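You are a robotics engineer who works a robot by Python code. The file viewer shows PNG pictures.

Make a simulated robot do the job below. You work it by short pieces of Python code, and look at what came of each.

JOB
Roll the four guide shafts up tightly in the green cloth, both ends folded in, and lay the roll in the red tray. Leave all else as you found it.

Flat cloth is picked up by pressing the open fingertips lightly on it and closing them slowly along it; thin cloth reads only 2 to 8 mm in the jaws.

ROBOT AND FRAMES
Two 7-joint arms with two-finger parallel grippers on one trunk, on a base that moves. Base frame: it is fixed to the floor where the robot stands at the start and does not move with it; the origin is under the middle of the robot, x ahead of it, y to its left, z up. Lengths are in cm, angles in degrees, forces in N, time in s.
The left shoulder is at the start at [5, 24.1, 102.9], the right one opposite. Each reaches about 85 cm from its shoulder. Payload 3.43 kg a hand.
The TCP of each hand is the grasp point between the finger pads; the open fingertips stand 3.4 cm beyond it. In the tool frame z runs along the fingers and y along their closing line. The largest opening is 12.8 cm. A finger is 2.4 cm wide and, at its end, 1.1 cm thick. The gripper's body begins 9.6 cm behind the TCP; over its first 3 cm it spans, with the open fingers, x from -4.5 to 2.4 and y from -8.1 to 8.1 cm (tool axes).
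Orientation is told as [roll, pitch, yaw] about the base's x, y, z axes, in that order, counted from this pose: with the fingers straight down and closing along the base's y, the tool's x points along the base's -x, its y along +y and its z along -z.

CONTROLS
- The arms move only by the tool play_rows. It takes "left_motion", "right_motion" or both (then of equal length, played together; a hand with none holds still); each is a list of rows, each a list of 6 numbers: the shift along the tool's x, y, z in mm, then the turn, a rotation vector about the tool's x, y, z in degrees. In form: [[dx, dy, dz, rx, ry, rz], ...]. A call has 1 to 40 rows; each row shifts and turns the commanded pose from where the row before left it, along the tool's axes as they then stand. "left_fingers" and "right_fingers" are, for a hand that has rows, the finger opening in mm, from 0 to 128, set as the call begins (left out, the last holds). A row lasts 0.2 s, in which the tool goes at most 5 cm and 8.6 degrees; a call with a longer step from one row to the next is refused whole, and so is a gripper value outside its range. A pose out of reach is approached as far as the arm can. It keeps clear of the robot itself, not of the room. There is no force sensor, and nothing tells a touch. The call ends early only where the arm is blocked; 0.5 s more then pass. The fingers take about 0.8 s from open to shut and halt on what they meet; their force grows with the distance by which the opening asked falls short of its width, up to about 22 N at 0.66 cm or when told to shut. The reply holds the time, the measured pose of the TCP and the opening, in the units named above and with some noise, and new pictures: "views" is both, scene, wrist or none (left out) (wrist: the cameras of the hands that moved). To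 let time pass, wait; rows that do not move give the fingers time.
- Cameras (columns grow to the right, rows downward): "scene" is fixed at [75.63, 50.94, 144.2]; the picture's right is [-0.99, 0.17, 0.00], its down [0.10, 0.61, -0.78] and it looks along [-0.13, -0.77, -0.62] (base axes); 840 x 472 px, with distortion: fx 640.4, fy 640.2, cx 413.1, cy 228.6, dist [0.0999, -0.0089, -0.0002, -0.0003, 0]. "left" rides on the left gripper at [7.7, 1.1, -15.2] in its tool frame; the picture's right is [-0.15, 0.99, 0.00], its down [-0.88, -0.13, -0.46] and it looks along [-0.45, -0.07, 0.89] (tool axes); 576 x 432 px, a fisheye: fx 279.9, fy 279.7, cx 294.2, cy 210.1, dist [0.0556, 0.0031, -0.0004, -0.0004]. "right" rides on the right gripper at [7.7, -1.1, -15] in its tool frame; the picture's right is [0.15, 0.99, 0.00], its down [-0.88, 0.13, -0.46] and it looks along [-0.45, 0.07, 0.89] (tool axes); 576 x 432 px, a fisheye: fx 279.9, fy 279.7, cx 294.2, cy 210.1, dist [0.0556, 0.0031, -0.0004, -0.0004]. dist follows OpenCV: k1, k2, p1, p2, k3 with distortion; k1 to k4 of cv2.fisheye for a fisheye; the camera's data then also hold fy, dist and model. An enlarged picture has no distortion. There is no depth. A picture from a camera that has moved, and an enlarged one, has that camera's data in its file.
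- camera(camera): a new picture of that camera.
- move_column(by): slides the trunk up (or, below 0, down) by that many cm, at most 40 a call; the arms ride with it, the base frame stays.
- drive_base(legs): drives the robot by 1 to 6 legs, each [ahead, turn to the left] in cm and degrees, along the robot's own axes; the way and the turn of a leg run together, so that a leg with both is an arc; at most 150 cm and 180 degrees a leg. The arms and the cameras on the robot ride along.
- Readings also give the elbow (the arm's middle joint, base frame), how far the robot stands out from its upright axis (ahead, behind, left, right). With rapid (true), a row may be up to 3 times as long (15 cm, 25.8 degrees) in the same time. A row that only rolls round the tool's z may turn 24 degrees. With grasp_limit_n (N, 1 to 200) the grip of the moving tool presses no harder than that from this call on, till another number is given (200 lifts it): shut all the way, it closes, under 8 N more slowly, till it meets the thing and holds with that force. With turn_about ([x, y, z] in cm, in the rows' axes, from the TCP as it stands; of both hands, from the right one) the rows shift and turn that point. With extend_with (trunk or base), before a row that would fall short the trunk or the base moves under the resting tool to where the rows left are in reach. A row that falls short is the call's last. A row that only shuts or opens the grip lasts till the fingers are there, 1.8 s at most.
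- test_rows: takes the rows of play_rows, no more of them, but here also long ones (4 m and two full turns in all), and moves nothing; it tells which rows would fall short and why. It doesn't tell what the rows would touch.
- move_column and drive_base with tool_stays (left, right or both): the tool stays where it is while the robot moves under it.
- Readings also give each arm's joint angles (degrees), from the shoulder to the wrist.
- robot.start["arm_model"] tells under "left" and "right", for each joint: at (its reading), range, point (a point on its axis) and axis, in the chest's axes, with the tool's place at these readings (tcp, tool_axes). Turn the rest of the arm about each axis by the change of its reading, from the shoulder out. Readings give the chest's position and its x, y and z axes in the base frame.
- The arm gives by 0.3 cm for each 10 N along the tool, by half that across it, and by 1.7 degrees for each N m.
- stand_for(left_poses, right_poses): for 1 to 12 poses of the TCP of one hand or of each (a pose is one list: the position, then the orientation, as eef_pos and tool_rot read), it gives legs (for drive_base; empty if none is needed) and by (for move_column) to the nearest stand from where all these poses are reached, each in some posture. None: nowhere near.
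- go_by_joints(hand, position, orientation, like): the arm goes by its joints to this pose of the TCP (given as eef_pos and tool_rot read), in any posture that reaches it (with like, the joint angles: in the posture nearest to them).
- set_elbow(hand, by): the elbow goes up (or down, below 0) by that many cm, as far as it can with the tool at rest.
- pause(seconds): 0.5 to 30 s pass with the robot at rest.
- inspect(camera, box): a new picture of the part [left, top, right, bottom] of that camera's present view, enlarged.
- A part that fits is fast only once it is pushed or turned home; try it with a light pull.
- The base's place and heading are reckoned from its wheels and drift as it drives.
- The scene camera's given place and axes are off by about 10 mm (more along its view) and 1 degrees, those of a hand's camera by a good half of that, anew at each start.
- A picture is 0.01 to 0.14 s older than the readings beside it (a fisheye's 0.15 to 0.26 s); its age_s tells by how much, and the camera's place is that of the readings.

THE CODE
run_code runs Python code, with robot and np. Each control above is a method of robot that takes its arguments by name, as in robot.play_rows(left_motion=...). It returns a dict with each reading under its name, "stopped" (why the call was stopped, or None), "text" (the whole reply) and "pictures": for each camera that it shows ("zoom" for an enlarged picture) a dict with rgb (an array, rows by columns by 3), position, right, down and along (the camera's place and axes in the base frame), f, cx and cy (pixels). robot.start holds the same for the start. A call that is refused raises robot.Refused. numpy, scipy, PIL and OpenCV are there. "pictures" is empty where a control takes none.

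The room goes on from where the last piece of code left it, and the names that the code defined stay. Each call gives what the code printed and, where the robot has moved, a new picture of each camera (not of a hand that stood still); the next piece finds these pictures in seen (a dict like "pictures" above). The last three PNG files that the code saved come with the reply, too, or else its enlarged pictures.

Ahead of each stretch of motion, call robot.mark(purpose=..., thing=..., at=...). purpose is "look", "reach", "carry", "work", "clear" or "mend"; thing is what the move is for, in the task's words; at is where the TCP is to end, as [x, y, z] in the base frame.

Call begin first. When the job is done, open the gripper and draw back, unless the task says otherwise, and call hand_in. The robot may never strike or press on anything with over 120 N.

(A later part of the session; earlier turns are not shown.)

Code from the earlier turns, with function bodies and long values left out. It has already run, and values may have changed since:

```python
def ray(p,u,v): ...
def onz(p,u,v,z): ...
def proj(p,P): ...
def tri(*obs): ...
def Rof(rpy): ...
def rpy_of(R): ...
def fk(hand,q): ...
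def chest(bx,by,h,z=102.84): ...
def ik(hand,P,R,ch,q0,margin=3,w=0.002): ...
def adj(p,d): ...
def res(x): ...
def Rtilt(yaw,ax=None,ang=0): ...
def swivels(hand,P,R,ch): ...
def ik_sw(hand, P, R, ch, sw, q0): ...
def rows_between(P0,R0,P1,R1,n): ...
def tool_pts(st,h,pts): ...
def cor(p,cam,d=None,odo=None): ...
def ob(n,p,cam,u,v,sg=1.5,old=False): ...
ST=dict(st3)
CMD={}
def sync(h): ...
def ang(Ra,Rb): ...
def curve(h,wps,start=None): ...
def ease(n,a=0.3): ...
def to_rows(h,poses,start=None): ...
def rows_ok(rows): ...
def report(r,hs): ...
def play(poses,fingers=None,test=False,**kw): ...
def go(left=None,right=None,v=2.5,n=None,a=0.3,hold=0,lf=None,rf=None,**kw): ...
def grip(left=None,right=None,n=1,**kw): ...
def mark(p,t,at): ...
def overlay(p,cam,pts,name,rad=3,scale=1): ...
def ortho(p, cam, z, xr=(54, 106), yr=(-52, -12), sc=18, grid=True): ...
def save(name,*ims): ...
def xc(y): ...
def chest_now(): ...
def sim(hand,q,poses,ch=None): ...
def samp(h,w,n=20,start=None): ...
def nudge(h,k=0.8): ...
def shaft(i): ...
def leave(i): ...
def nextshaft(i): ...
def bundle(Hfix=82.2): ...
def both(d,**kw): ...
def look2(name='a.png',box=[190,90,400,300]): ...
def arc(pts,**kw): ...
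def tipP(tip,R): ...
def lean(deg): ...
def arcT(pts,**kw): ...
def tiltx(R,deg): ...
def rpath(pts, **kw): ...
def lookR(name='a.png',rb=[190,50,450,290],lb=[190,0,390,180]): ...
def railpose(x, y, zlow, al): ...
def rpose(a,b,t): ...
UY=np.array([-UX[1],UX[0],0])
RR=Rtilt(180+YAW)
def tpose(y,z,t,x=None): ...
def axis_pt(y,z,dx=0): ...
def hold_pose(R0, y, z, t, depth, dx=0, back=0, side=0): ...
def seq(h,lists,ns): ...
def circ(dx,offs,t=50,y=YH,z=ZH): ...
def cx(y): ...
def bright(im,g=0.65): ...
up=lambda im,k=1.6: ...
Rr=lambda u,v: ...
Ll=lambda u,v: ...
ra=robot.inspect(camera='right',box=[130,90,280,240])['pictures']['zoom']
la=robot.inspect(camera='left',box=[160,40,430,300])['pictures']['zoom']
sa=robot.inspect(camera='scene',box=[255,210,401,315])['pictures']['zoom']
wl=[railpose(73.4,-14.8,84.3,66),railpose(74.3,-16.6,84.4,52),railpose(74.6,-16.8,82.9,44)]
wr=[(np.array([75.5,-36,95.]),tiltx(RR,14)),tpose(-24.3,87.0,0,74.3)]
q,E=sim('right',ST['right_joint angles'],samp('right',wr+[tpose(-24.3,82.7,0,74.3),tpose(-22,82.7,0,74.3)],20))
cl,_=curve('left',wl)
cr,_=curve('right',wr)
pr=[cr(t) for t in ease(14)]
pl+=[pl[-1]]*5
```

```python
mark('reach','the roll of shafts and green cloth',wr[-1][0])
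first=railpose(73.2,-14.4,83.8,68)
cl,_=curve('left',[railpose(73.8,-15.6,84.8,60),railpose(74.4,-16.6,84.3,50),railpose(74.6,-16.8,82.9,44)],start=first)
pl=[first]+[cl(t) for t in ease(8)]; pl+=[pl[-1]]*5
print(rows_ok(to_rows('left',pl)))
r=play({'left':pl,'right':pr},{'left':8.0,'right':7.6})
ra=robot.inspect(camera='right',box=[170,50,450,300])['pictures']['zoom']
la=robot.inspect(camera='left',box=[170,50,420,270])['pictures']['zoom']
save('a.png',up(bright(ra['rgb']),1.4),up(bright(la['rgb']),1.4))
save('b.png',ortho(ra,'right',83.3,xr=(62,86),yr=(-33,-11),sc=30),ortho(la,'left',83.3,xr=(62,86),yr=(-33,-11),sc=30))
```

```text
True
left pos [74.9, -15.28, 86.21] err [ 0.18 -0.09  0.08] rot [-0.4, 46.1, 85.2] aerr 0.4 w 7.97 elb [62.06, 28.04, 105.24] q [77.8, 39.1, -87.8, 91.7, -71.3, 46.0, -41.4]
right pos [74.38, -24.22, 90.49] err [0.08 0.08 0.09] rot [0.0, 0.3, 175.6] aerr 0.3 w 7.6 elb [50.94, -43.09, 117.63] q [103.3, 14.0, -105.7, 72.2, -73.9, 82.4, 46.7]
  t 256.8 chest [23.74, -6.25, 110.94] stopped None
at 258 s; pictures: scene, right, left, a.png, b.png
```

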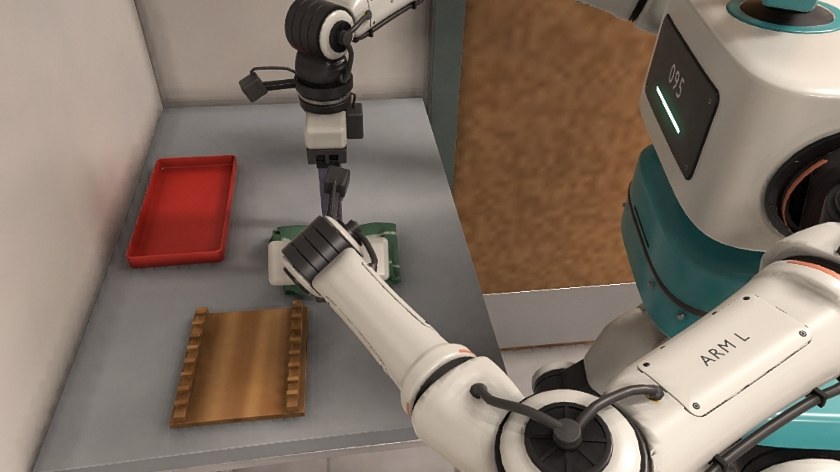

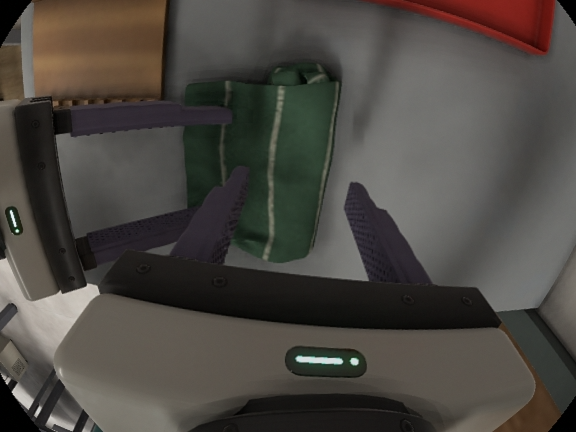

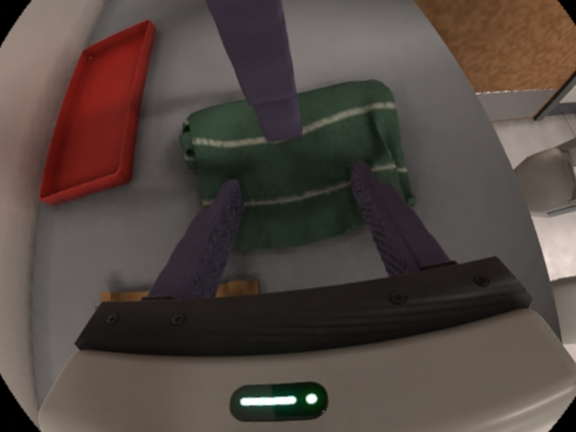

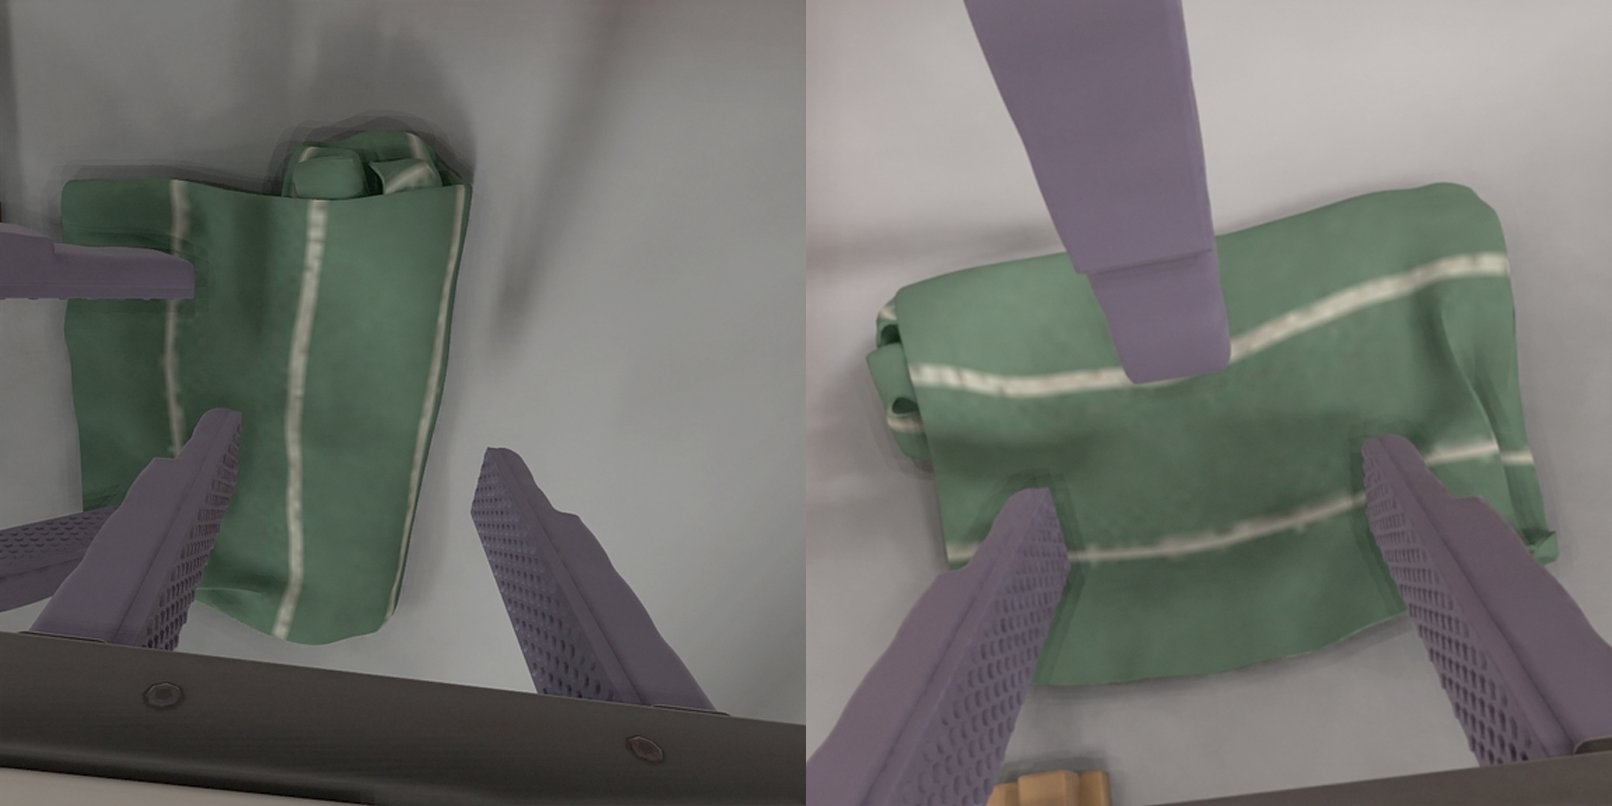

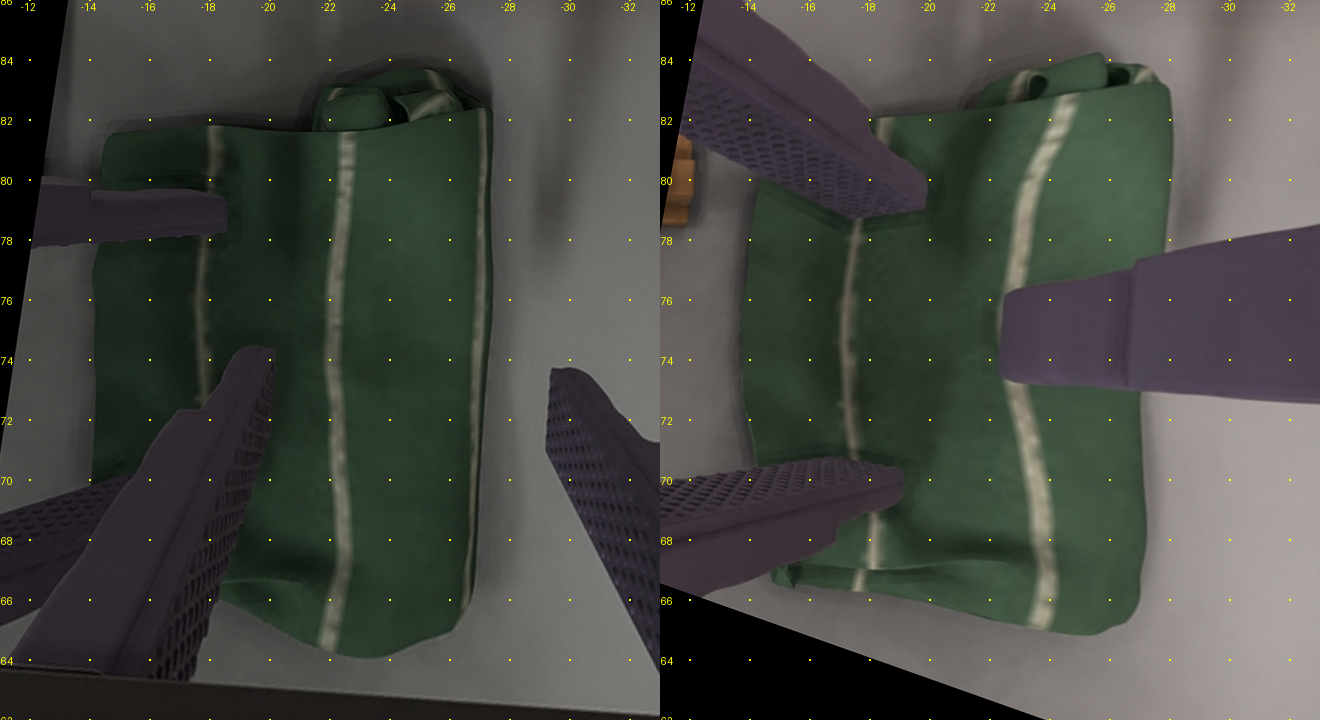

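```python
mark('work','the roll: gather the shafts tightly',tpose(-23.1,82.65,0,74.3)[0])
go(right=[tpose(-24.25,82.65,0,74.3)],n=6)
go(right=[tpose(-23.65,82.6,0,74.3)],n=2,a=0,rf=6.3)
go(right=[tpose(-23.1,82.6,0,74.3)],n=2,a=0,hold=1,rf=5.2)
def lk(name='a.png',rb=[190,40,430,290],lb=[170,60,420,270]):
    global la,ra
    ra=robot.inspect(camera='right',box=rb)['pictures']['zoom']; la=robot.inspect(camera='left',box=lb)['pictures']['zoom']
    save(name,up(bright(ra['rgb']),1.4),up(bright(la['rgb']),1.4))
lk()
```

```text
right pos [74.25, -24.25, 86.06] err [-0.05  0.    0.01] rot [-0.1, 0.2, 175.7] aerr 0.2 w 7.6 elb [51.47, -42.89, 115.09] q [99.2, 13.6, -107.5, 72.2, -76.6, 78.3, 47.2]
  t 260.4 chest [23.74, -6.25, 110.94] stopped None
right pos [74.41, -23.72, 85.91] err [ 0.11 -0.07 -0.09] rot [0.0, 0.2, 175.6] aerr 0.2 w 6.33 elb [51.45, -42.56, 115.0] q [99.1, 12.8, -107.5, 71.9, -76.7, 78.3, 47.7]
  t 261.4 chest [23.74, -6.26, 110.94] stopped None
right pos [74.37, -23.11, 85.97] err [ 0.07 -0.01 -0.03] rot [0.2, 0.2, 175.7] aerr 0.3 w 5.15 elb [51.52, -42.41, 115.37] q [99.1, 12.1, -107.4, 71.8, -76.7, 78.4, 48.3]
  t 262.2 chest [23.74, -6.25, 110.94] stopped None
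at 262 s; pictures: scene, right, a.png
```

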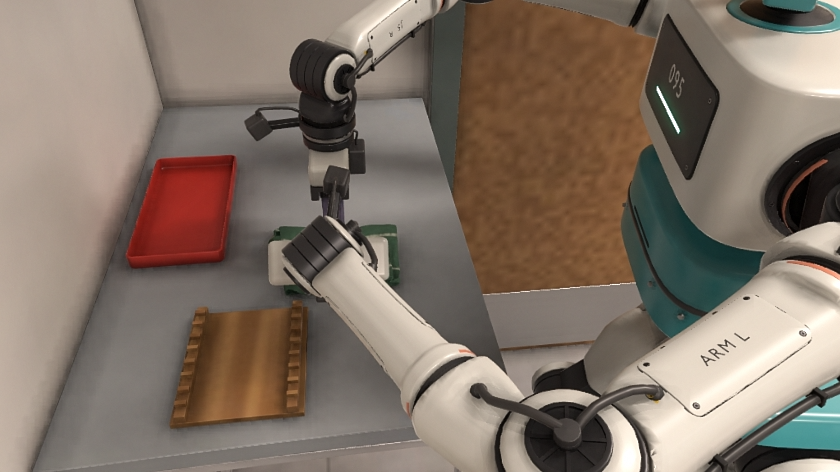

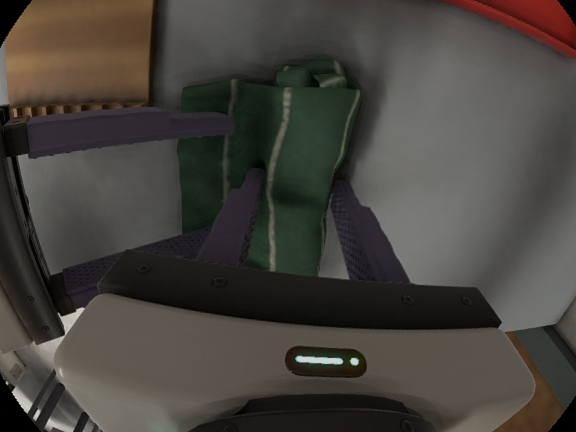

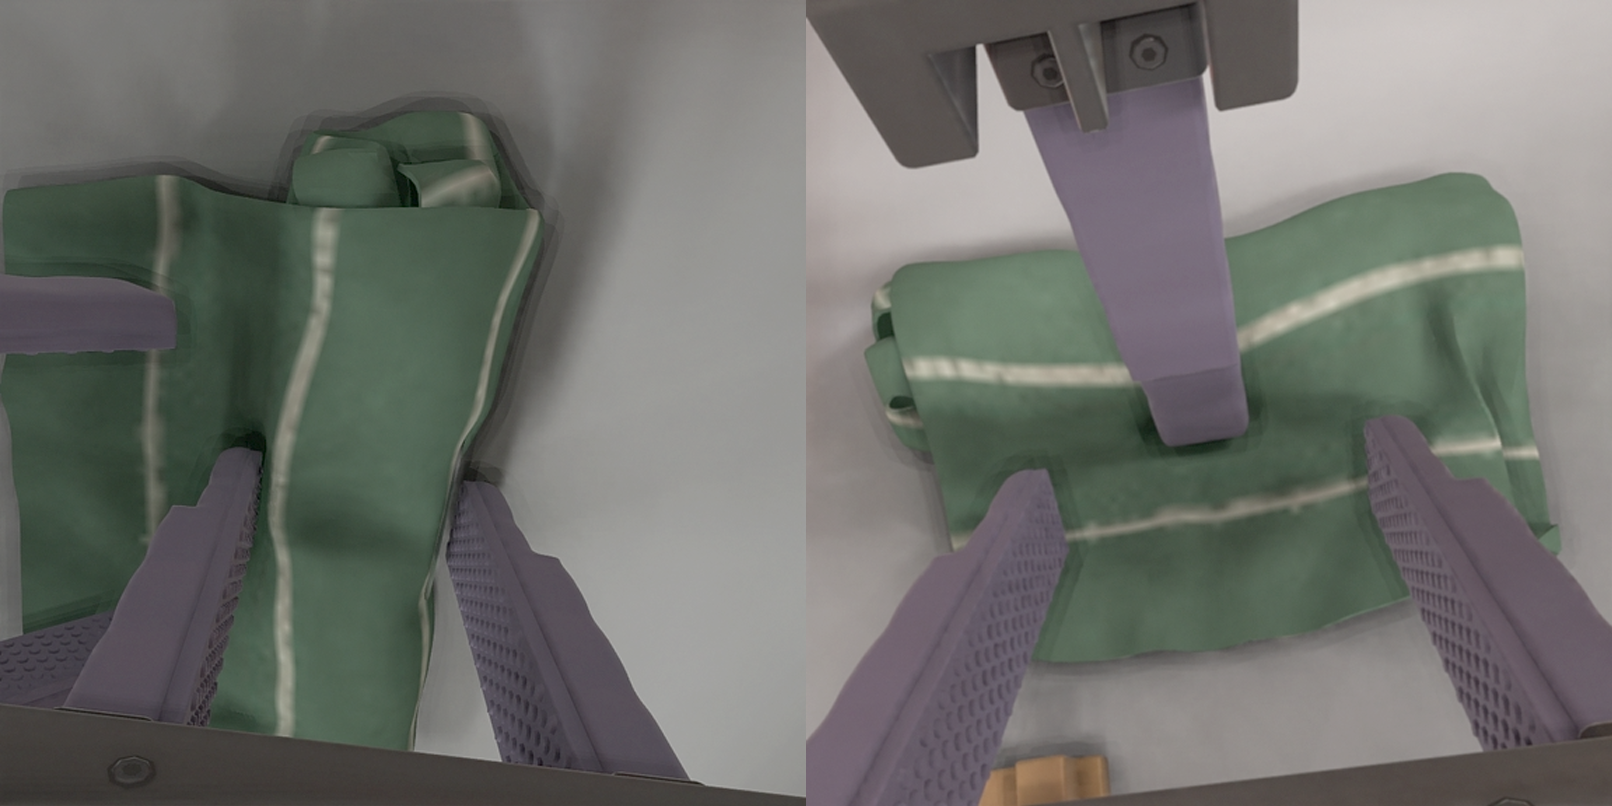

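```python
grip(right=4.2,grasp_limit_n=15)
lk()
```

```text
right pos [74.36, -23.1, 85.98] err [ 0.06  0.   -0.02] rot [0.3, 0.2, 175.7] aerr 0.4 w 5.03 elb [51.52, -42.41, 115.37] q [99.2, 12.0, -107.4, 71.8, -76.7, 78.5, 48.3]
  t 262.5 chest [23.74, -6.25, 110.94] stopped None
at 263 s; pictures: scene, a.png
```

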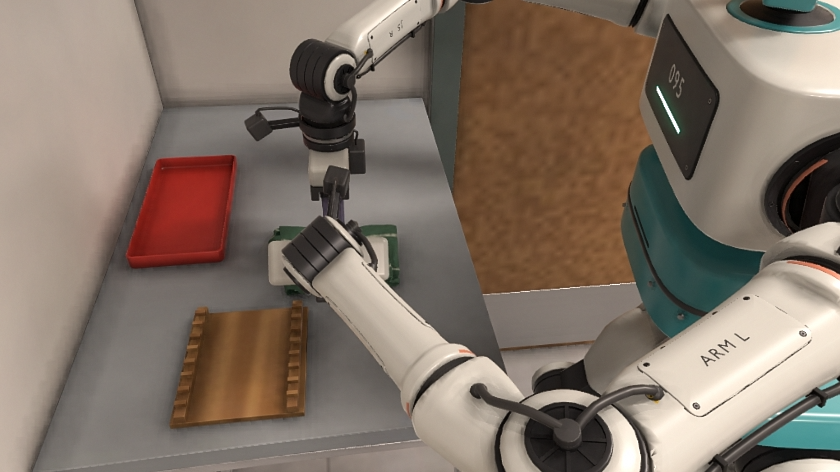

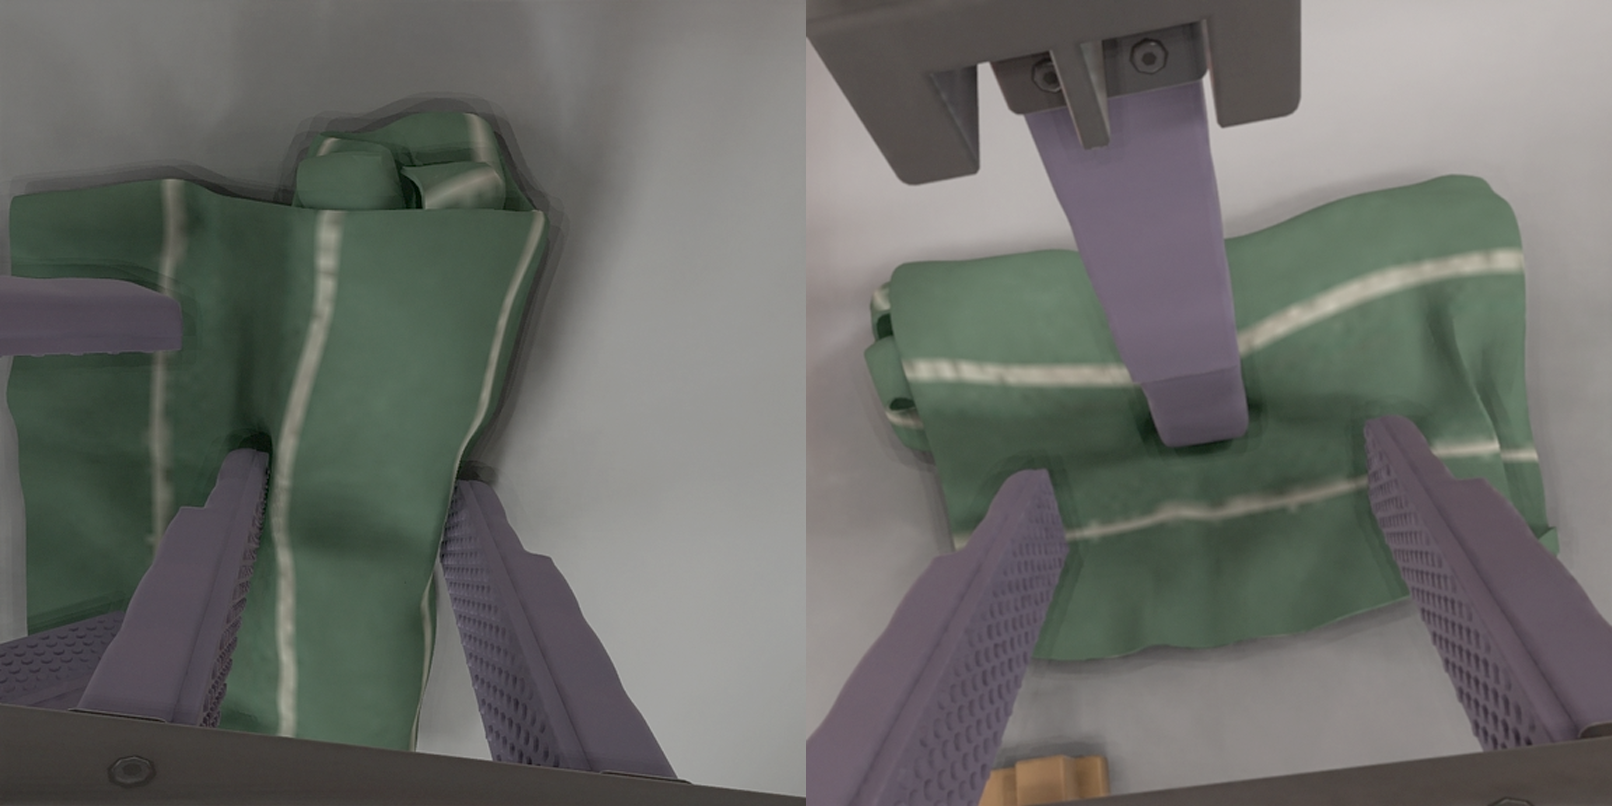

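```python
mark('work','the roll: squeeze the shafts into a tight bundle',tpose(-23.1,83.5,0,74.3)[0])
go(right=[tpose(-23.1,83.5,0,74.3)],n=5,hold=2,rf=2.0,grasp_limit_n=15)
lk()
```

```text
right pos [74.44, -23.05, 86.99] err [0.14 0.05 0.09] rot [0.3, -0.1, 175.9] aerr 0.4 w 1.82 elb [51.91, -42.02, 115.61] q [99.9, 11.9, -106.8, 71.2, -76.0, 79.6, 47.8]
  t 264.5 chest [23.74, -6.25, 110.94] stopped None
at 265 s; pictures: scene, right, a.png
```

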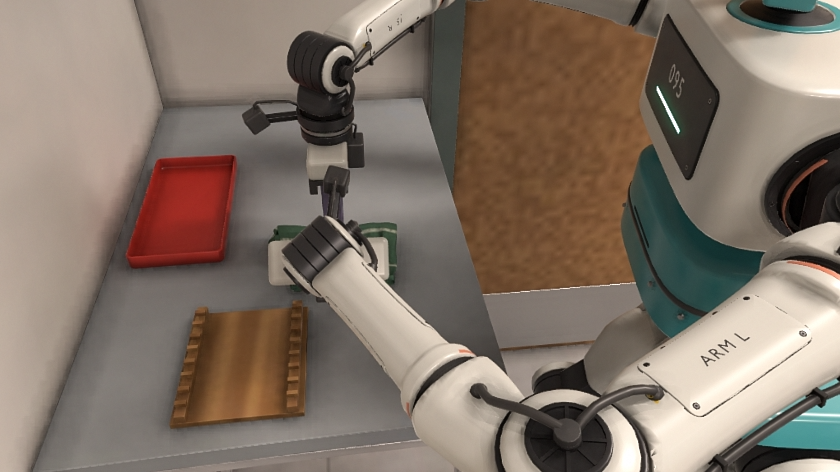

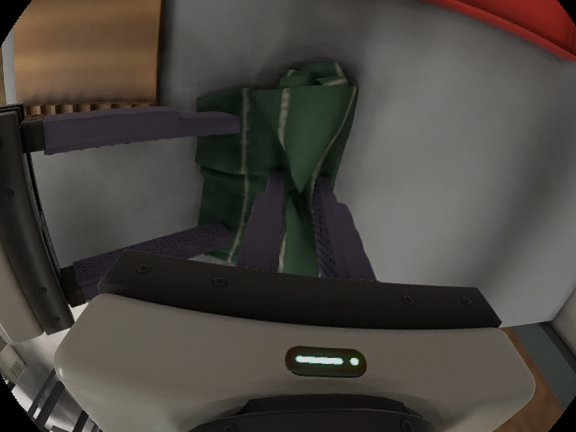

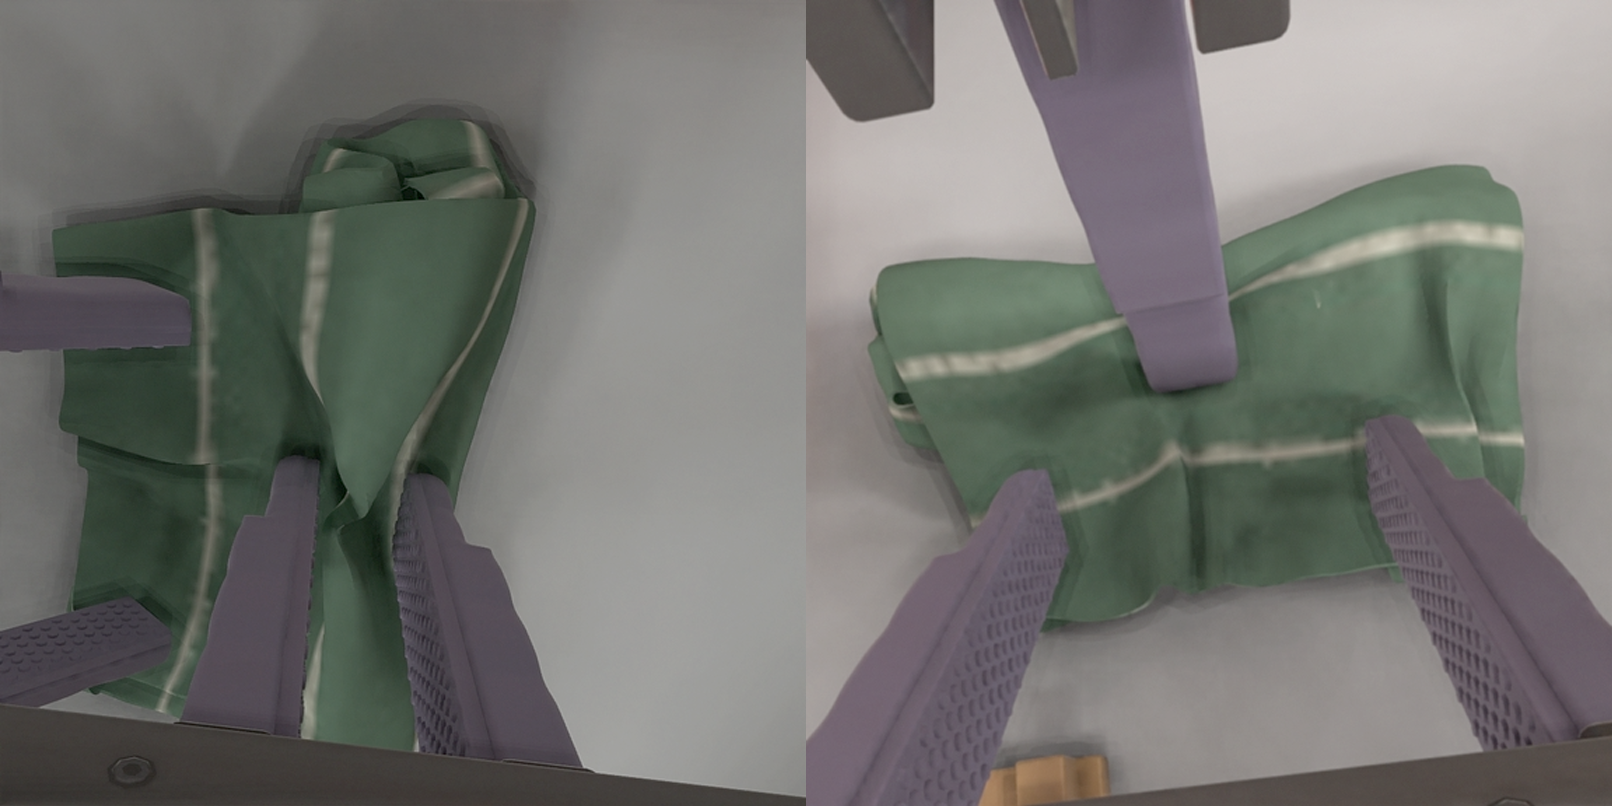

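```python
mark('mend','the roll: grip the row of shafts lower down',tpose(-23.1,82.27,1.5,74.3)[0])
go(right=[tpose(-23.9,84.0,0.5,74.3)],n=3,hold=1,rf=8.3,grasp_limit_n=200)
go(right=[tpose(-24.0,82.3,1.3,74.3)],n=4)
go(right=[tpose(-23.55,82.27,1.5,74.3)],n=2,a=0,rf=6.6)
go(right=[tpose(-23.15,82.27,1.8,74.3)],n=2,a=0,hold=3,rf=3.2,grasp_limit_n=15)
lk()
```

```text
right pos [74.43, -24.01, 87.54] err [ 0.13 -0.08  0.14] rot [-0.3, -0.1, 175.8] aerr 0.2 w 8.29 elb [51.51, -42.94, 115.61] q [100.3, 13.5, -106.5, 72.0, -75.7, 79.7, 47.0]
  t 265.7 chest [23.75, -6.25, 110.94] stopped None
right pos [74.33, -24.09, 85.62] err [ 0.04 -0.01 -0.08] rot [-1.5, 0.0, 175.7] aerr 0.2 w 8.29 elb [51.27, -43.29, 114.9] q [98.4, 14.3, -106.9, 72.3, -76.6, 77.6, 46.6]
  t 266.9 chest [23.74, -6.27, 110.94] stopped None
right pos [74.41, -23.72, 85.69] err [ 0.12 -0.08  0.02] rot [-1.5, 0.0, 175.7] aerr 0.0 w 6.58 elb [51.38, -42.66, 114.81] q [98.3, 13.7, -106.8, 72.2, -76.5, 77.6, 47.1]
  t 267.7 chest [23.74, -6.25, 110.94] stopped None
right pos [74.48, -23.26, 85.71] err [ 0.19 -0.    0.04] rot [-2.0, 0.0, 175.8] aerr 0.2 w 5.02 elb [51.28, -43.03, 114.7] q [98.2, 13.6, -106.5, 72.1, -76.4, 77.3, 47.1]
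  t 269.5 chest [23.73, -6.25, 110.94] stopped None
at 270 s; pictures: scene, right, a.png
```

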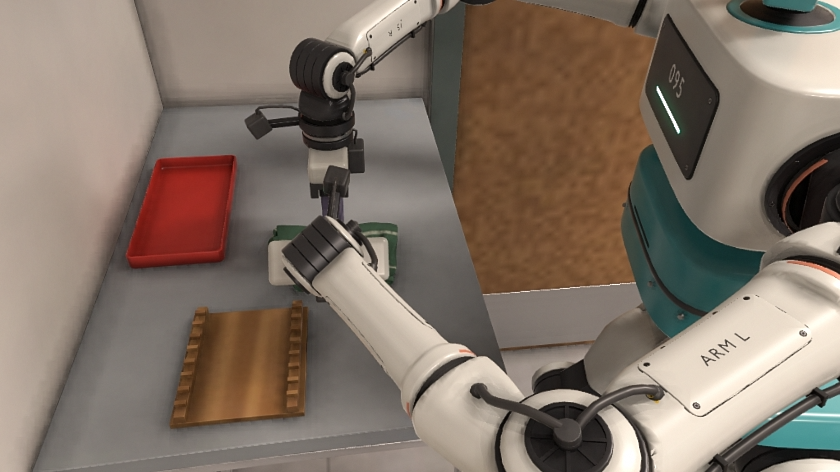

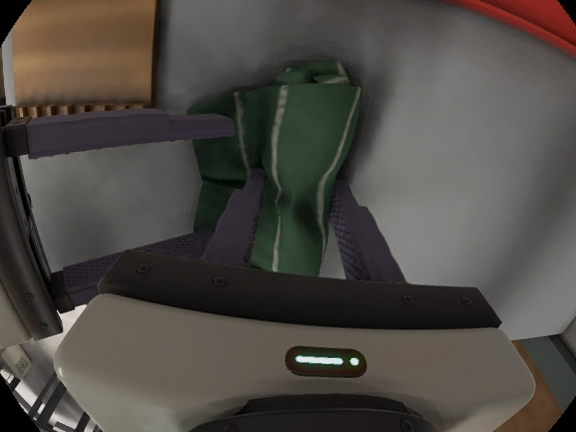

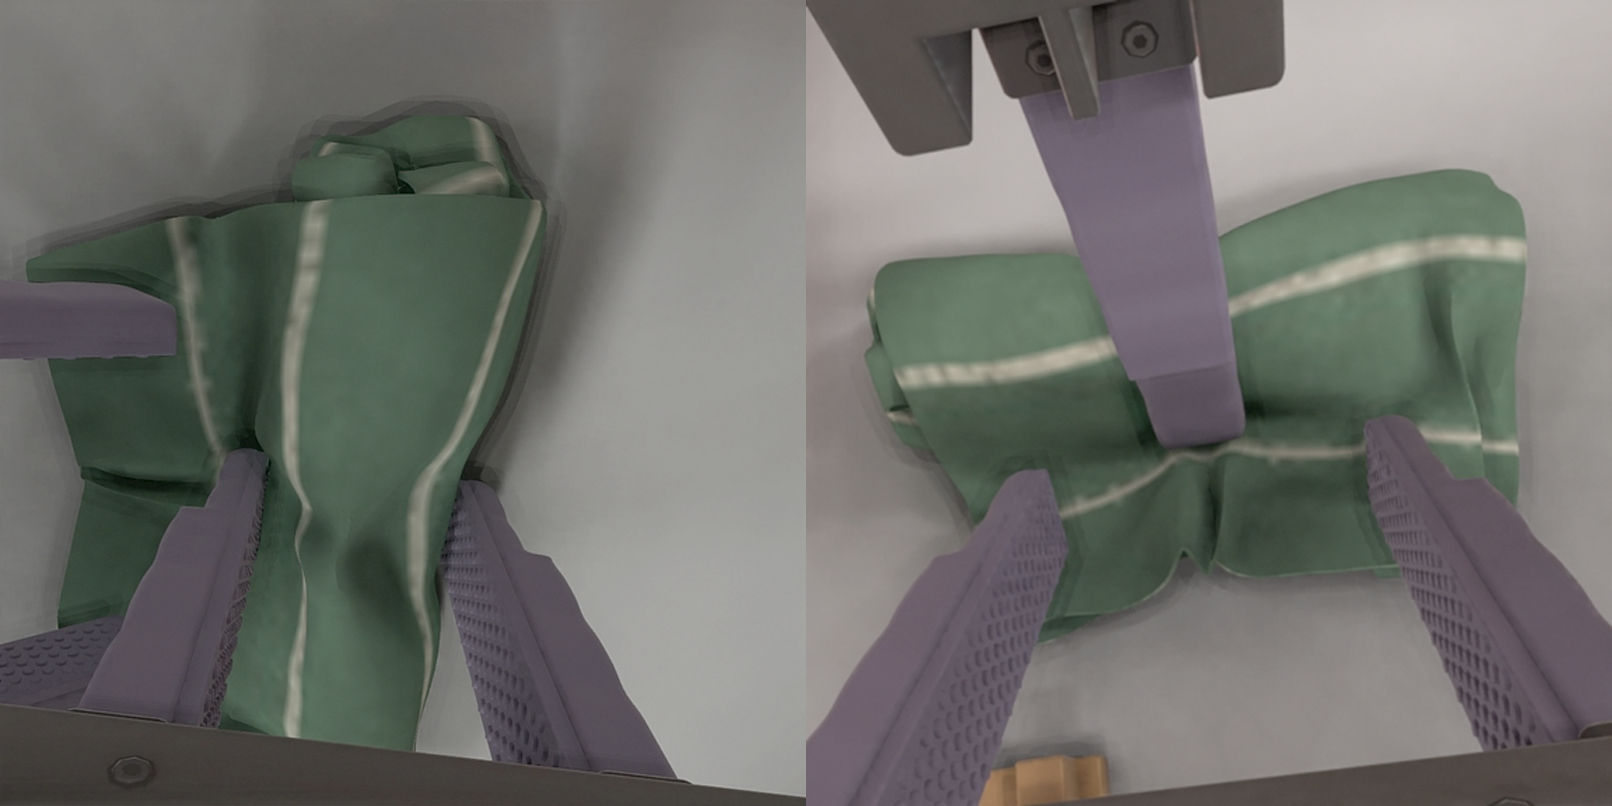

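```python
def fpose(yf,w,t,zf=None,x=74.3):
    # front fingertip's inner edge at y=yf, on the table; opening w; forward tilt t
    s,c=np.sin(np.radians(t)),np.cos(np.radians(t))
    zf=82.15+0.8*max(s,0) if zf is None else zf
    return tpose(yf+w/2*c,zf+w/2*s,t,x)
mark('work','the roll: squeeze the shafts into a tight bundle',fpose(-25.66,4.6,13)[0])
go(right=[fpose(-25.66,5.0,6),fpose(-25.66,4.9,10)],n=5,hold=1)
lk()
```

```text
right pos [74.36, -23.97, 86.35] err [ 0.1  -0.13  0.29] rot [-9.8, -0.3, 175.5] aerr 0.4 w 3.55 elb [50.3, -45.76, 113.62] q [96.5, 19.4, -103.2, 74.2, -73.6, 74.3, 43.5]
  t 271.8 chest [23.71, -6.24, 110.95] stopped None
at 272 s; pictures: scene, right, a.png
```

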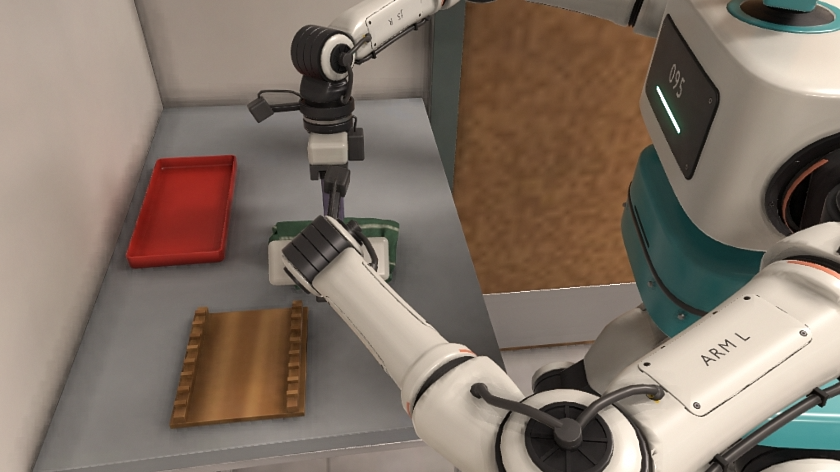

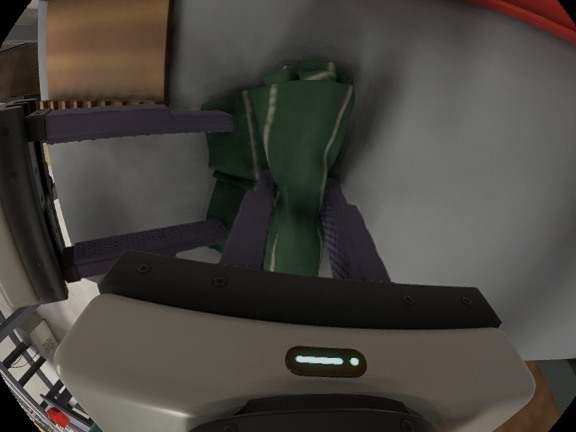

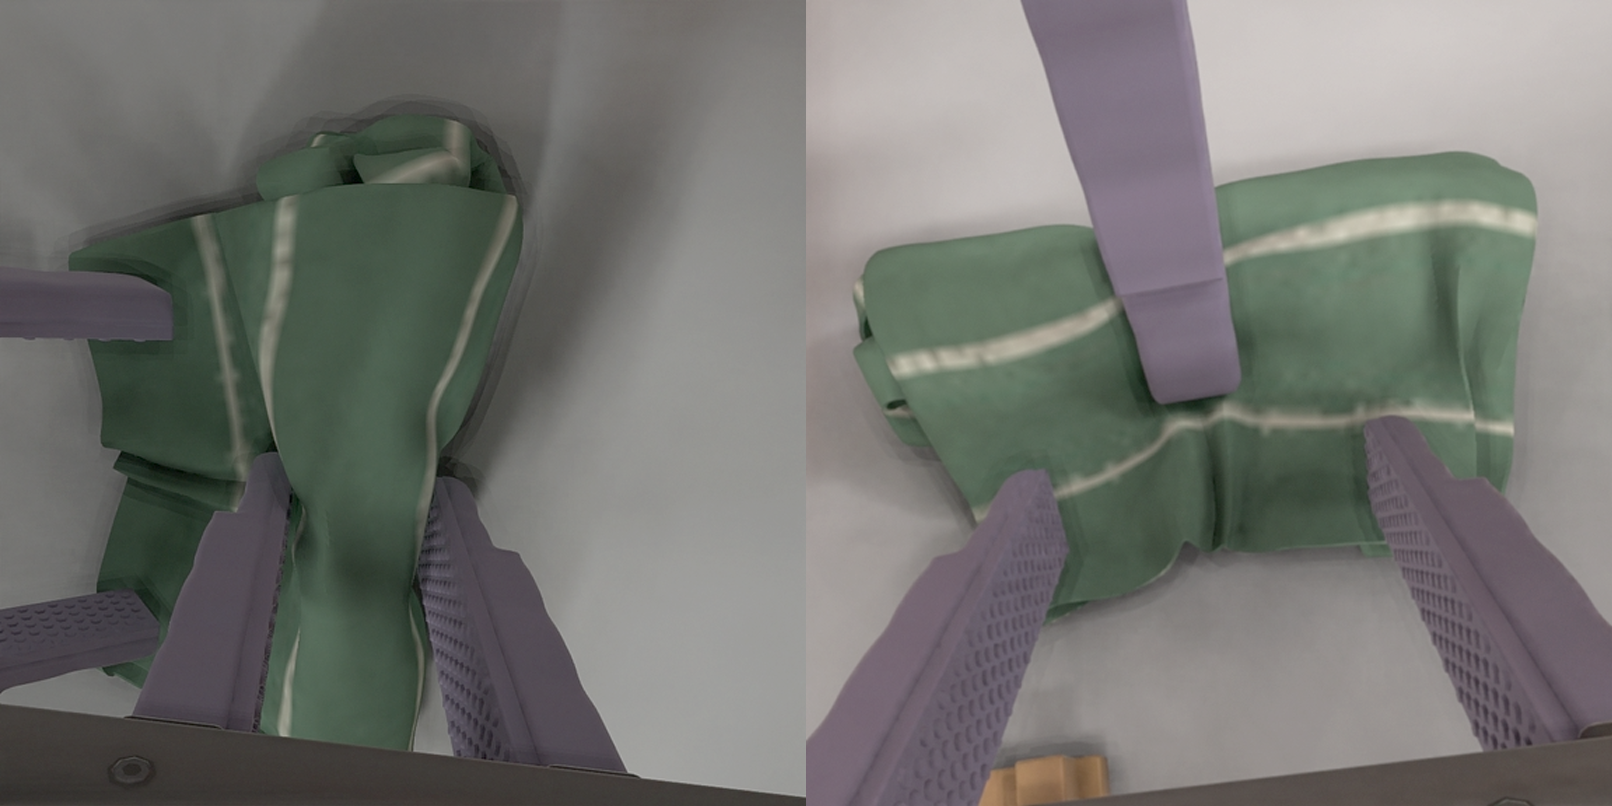

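```python
R_=cor(ra,'right'); L_=cor(la,'left'); k=1.4
def curve3(ptsA,camA,ptsB,camB,zr=(81.5,88)):
    # points of a stripe in picture A, the same stripe as polyline in B -> 3D
    B=np.array(ptsB,float); t=np.linspace(0,len(B)-1,400); Bp=np.stack([np.interp(t,np.arange(len(B)),B[:,i]) for i in (0,1)],1)
    out=[]
    for u,v in ptsA:
        zs=np.linspace(*zr,200); P=np.array([onz(camA,u,v,z) for z in zs]); uv=proj(camB,P)
        d=np.linalg.norm(uv[:,None]-Bp[None],axis=2).min(1); i=d.argmin(); out.append(np.r_[P[i],d[i]])
    return np.array(out)
A=lambda pts:[(u/k,v/k) for u,v in pts]; Bl=lambda pts:[((u-806)/k,v/k) for u,v in pts]
print('s5',curve3(A([(203,220),(215,290),(228,370),(235,430),(240,475)]),R_,Bl([(978,515),(1055,495),(1120,473),(1150,450),(1175,425),(1230,410),(1290,420),(1360,415),(1470,415),(1512,430)]),L_))
print('s4',curve3(A([(287,198),(278,280),(268,350),(268,410)]),R_,Bl([(892,365),(990,350),(1060,328),(1118,305),(1230,255),(1350,228),(1450,210),(1536,222)]),L_))
save('a.png',ortho(ra,'right',83.0,xr=(68,86),yr=(-31,-13),sc=40),ortho(la,'left',83.0,xr=(64,86),yr=(-31,-13),sc=36))
sa=robot.inspect(camera='scene',box=[255,205,411,305])['pictures']['zoom']; save('b.png',bright(sa['rgb']))
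```

```text
s5 [[ 81.19 -19.08  82.94   0.26]
 [ 79.55 -19.3   82.64   0.41]
 [ 77.49 -19.6   82.45   0.39]
 [ 76.   -19.97  82.94   0.12]
 [ 74.88 -20.25  83.36   0.23]]
s4 [[ 81.9  -21.96  86.27   3.25]
 [ 80.36 -21.84  86.3    0.47]
 [ 78.93 -21.7   86.4    0.27]
 [ 77.65 -21.76  86.46   0.31]]
at 272 s; pictures: a.png, b.png
```

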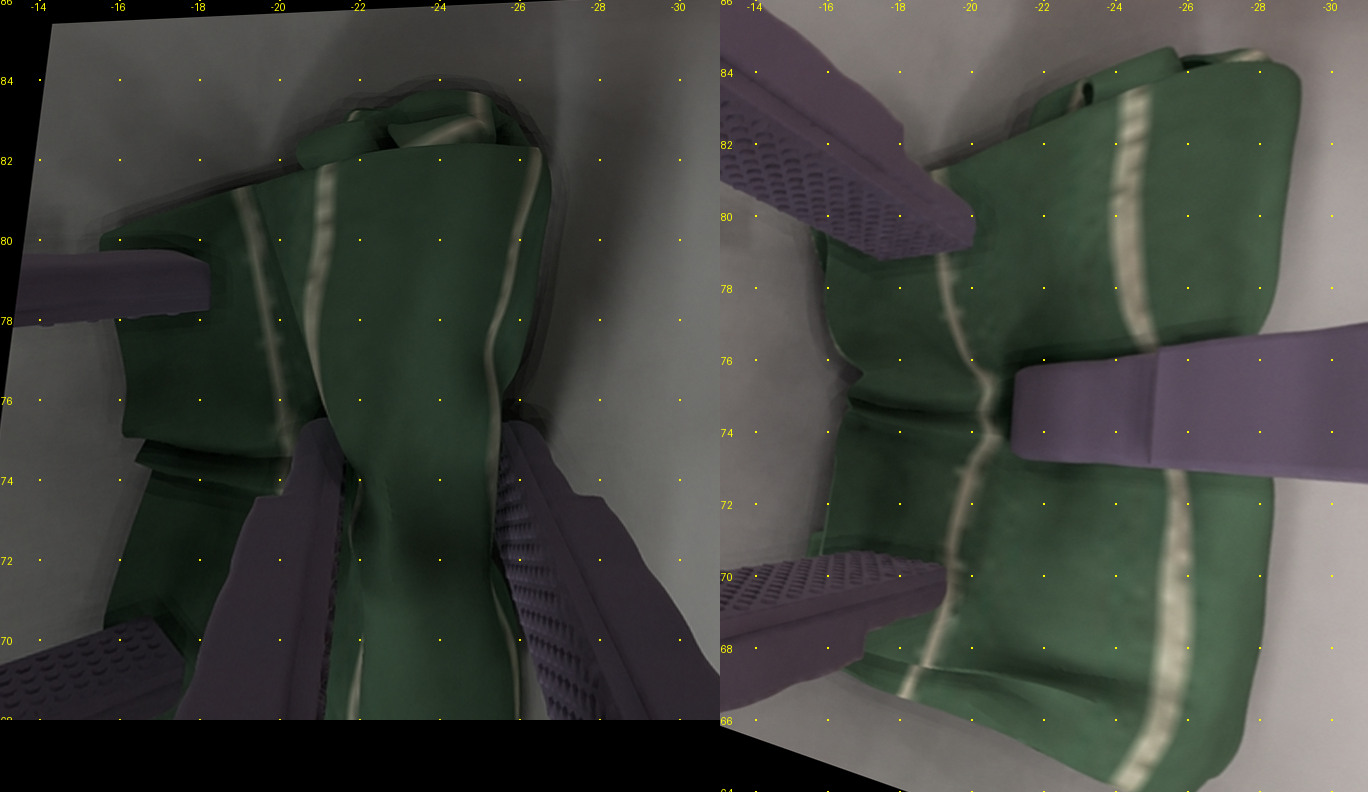

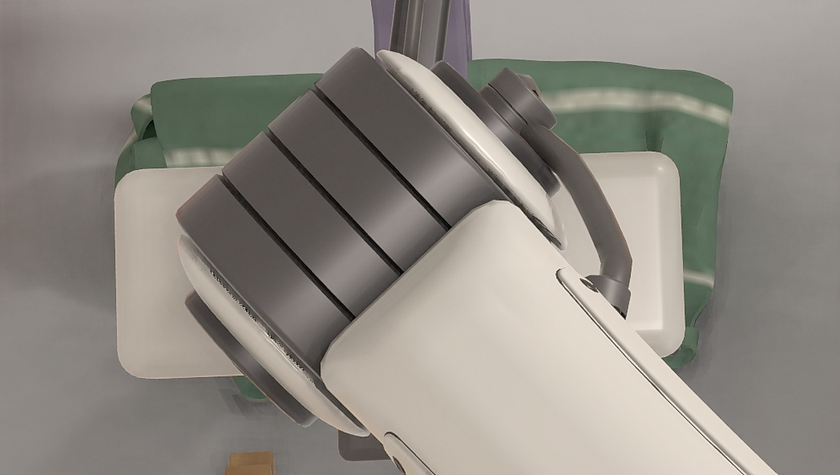

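```python
pl_=railpose(74.6,-18.0,82.0,44)
mark('work','green cloth: pin the free end and pull the wrap tight',pl_[0])
go(left=[railpose(74.6,-17.9,82.9,44),pl_],right=[fpose(-25.4,4.05,5,zf=82.3)],n=6,hold=1,lf=6.5,rf=4.05,grasp_limit_n=200)
lk()
```

```text
left pos [74.71, -16.44, 85.41] err [-0.01 -0.05  0.18] rot [-0.5, 46.2, 85.2] aerr 0.4 w 6.47 elb [62.65, 27.18, 105.26] q [77.1, 37.0, -88.1, 90.2, -72.2, 45.0, -41.0]
right pos [74.25, -23.64, 85.97] err [-0.03  0.04  0.11] rot [-5.1, 0.1, 175.6] aerr 0.2 w 4.08 elb [50.86, -43.97, 114.38] q [97.6, 16.2, -105.1, 73.4, -75.7, 76.0, 45.9]
  t 273.5 chest [23.73, -6.24, 110.94] stopped None
at 274 s; pictures: scene, right, left, a.png
```

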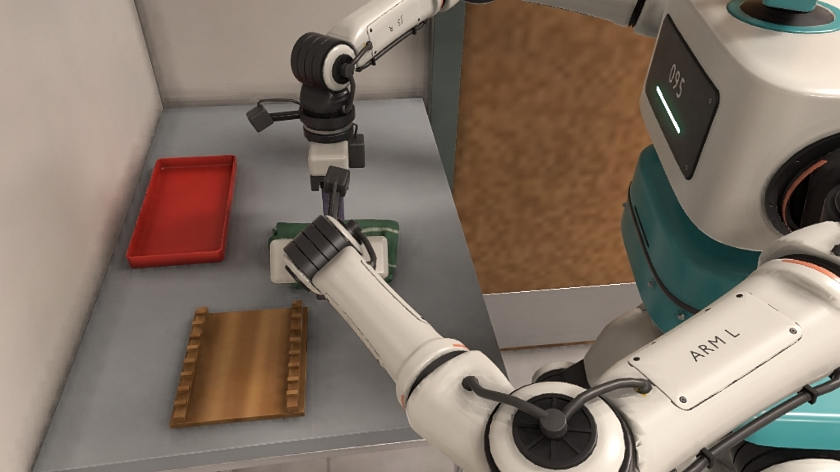

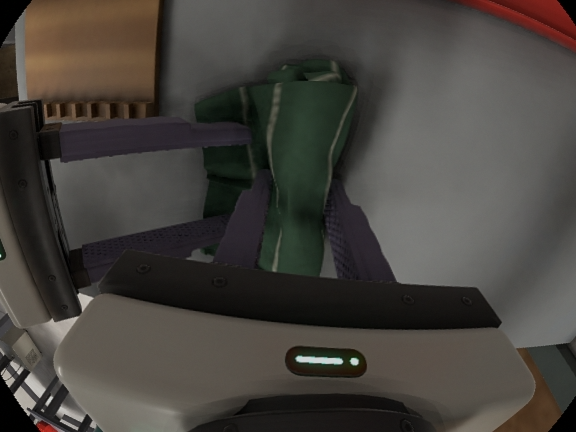

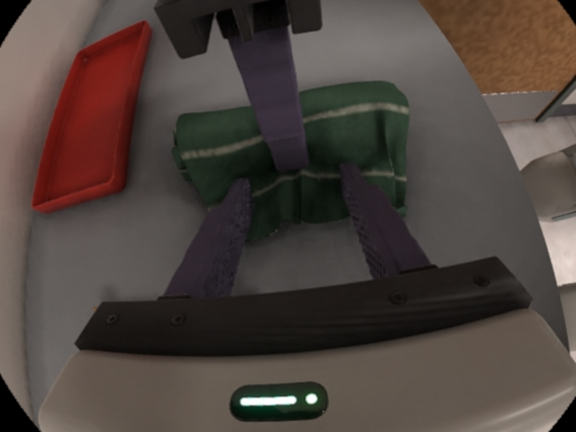

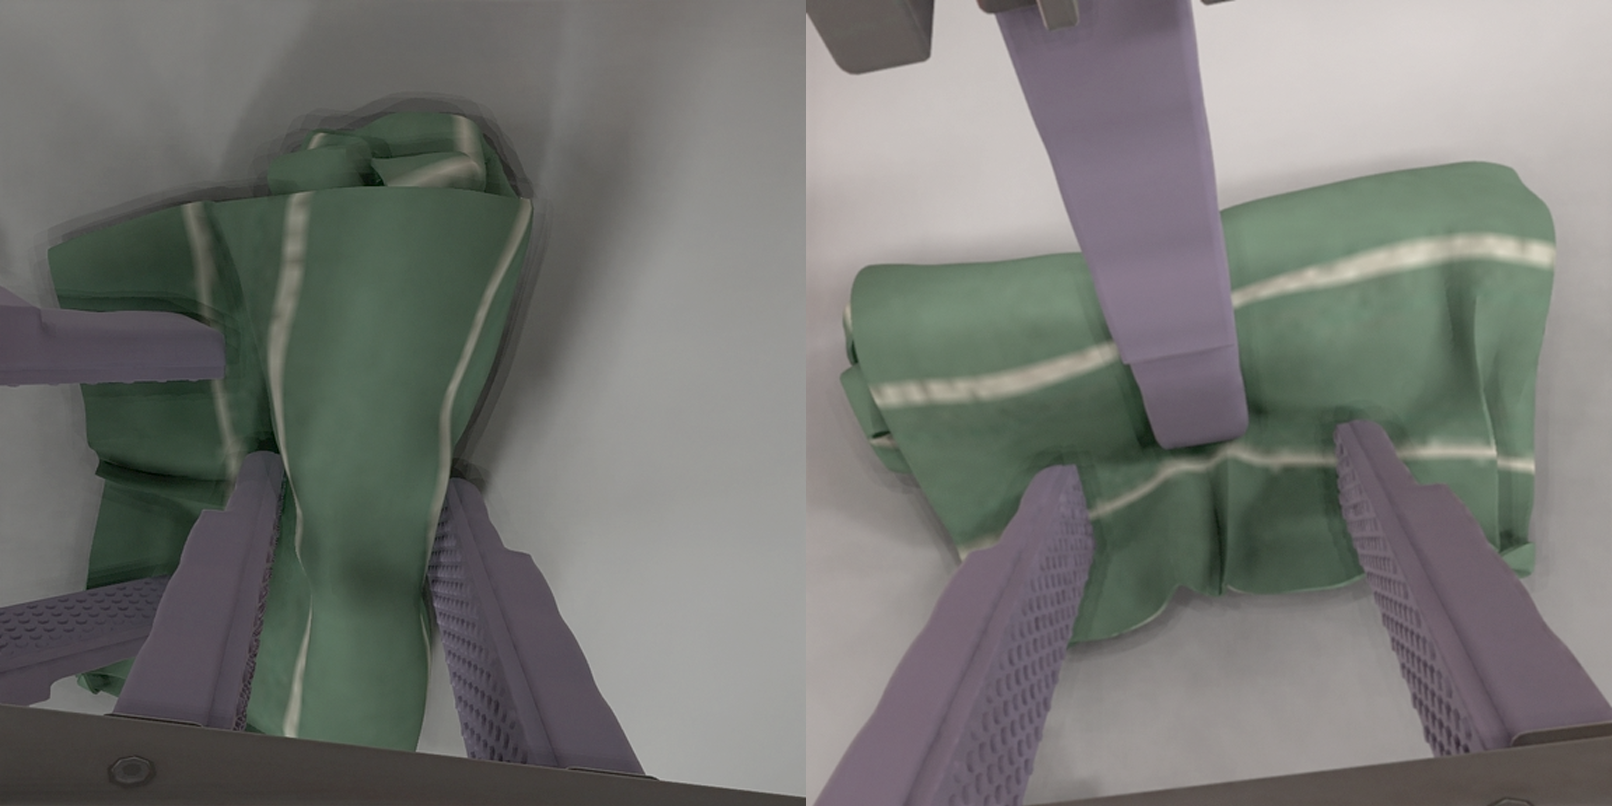

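```python
go(left=[CMD['left'][0]+[0,0,-0.2]],n=2)
P=CMD['right'][0]
go(right=[P-3.0*UY+[0,0,0.05]],n=7,a=0.2)
lk(rb=[180,40,420,290],lb=[170,40,420,260])
```

```text
left pos [74.72, -16.42, 85.38] err [-0.   -0.03  0.35] rot [-0.4, 46.4, 85.3] aerr 0.5 w 6.47 elb [62.4, 26.96, 104.96] q [76.9, 37.1, -88.0, 90.2, -72.0, 44.9, -41.3]
  t 274.6 chest [23.71, -6.24, 110.95] stopped None
right pos [74.03, -26.42, 85.75] err [-0.02  0.25 -0.16] rot [-5.6, -0.1, 175.8] aerr 0.6 w 4.19 elb [50.03, -46.22, 114.29] q [97.5, 20.2, -105.1, 74.9, -75.7, 76.0, 43.2]
  t 276.4 chest [23.72, -6.22, 110.94] stopped None
at 276 s; pictures: scene, right, a.png
```

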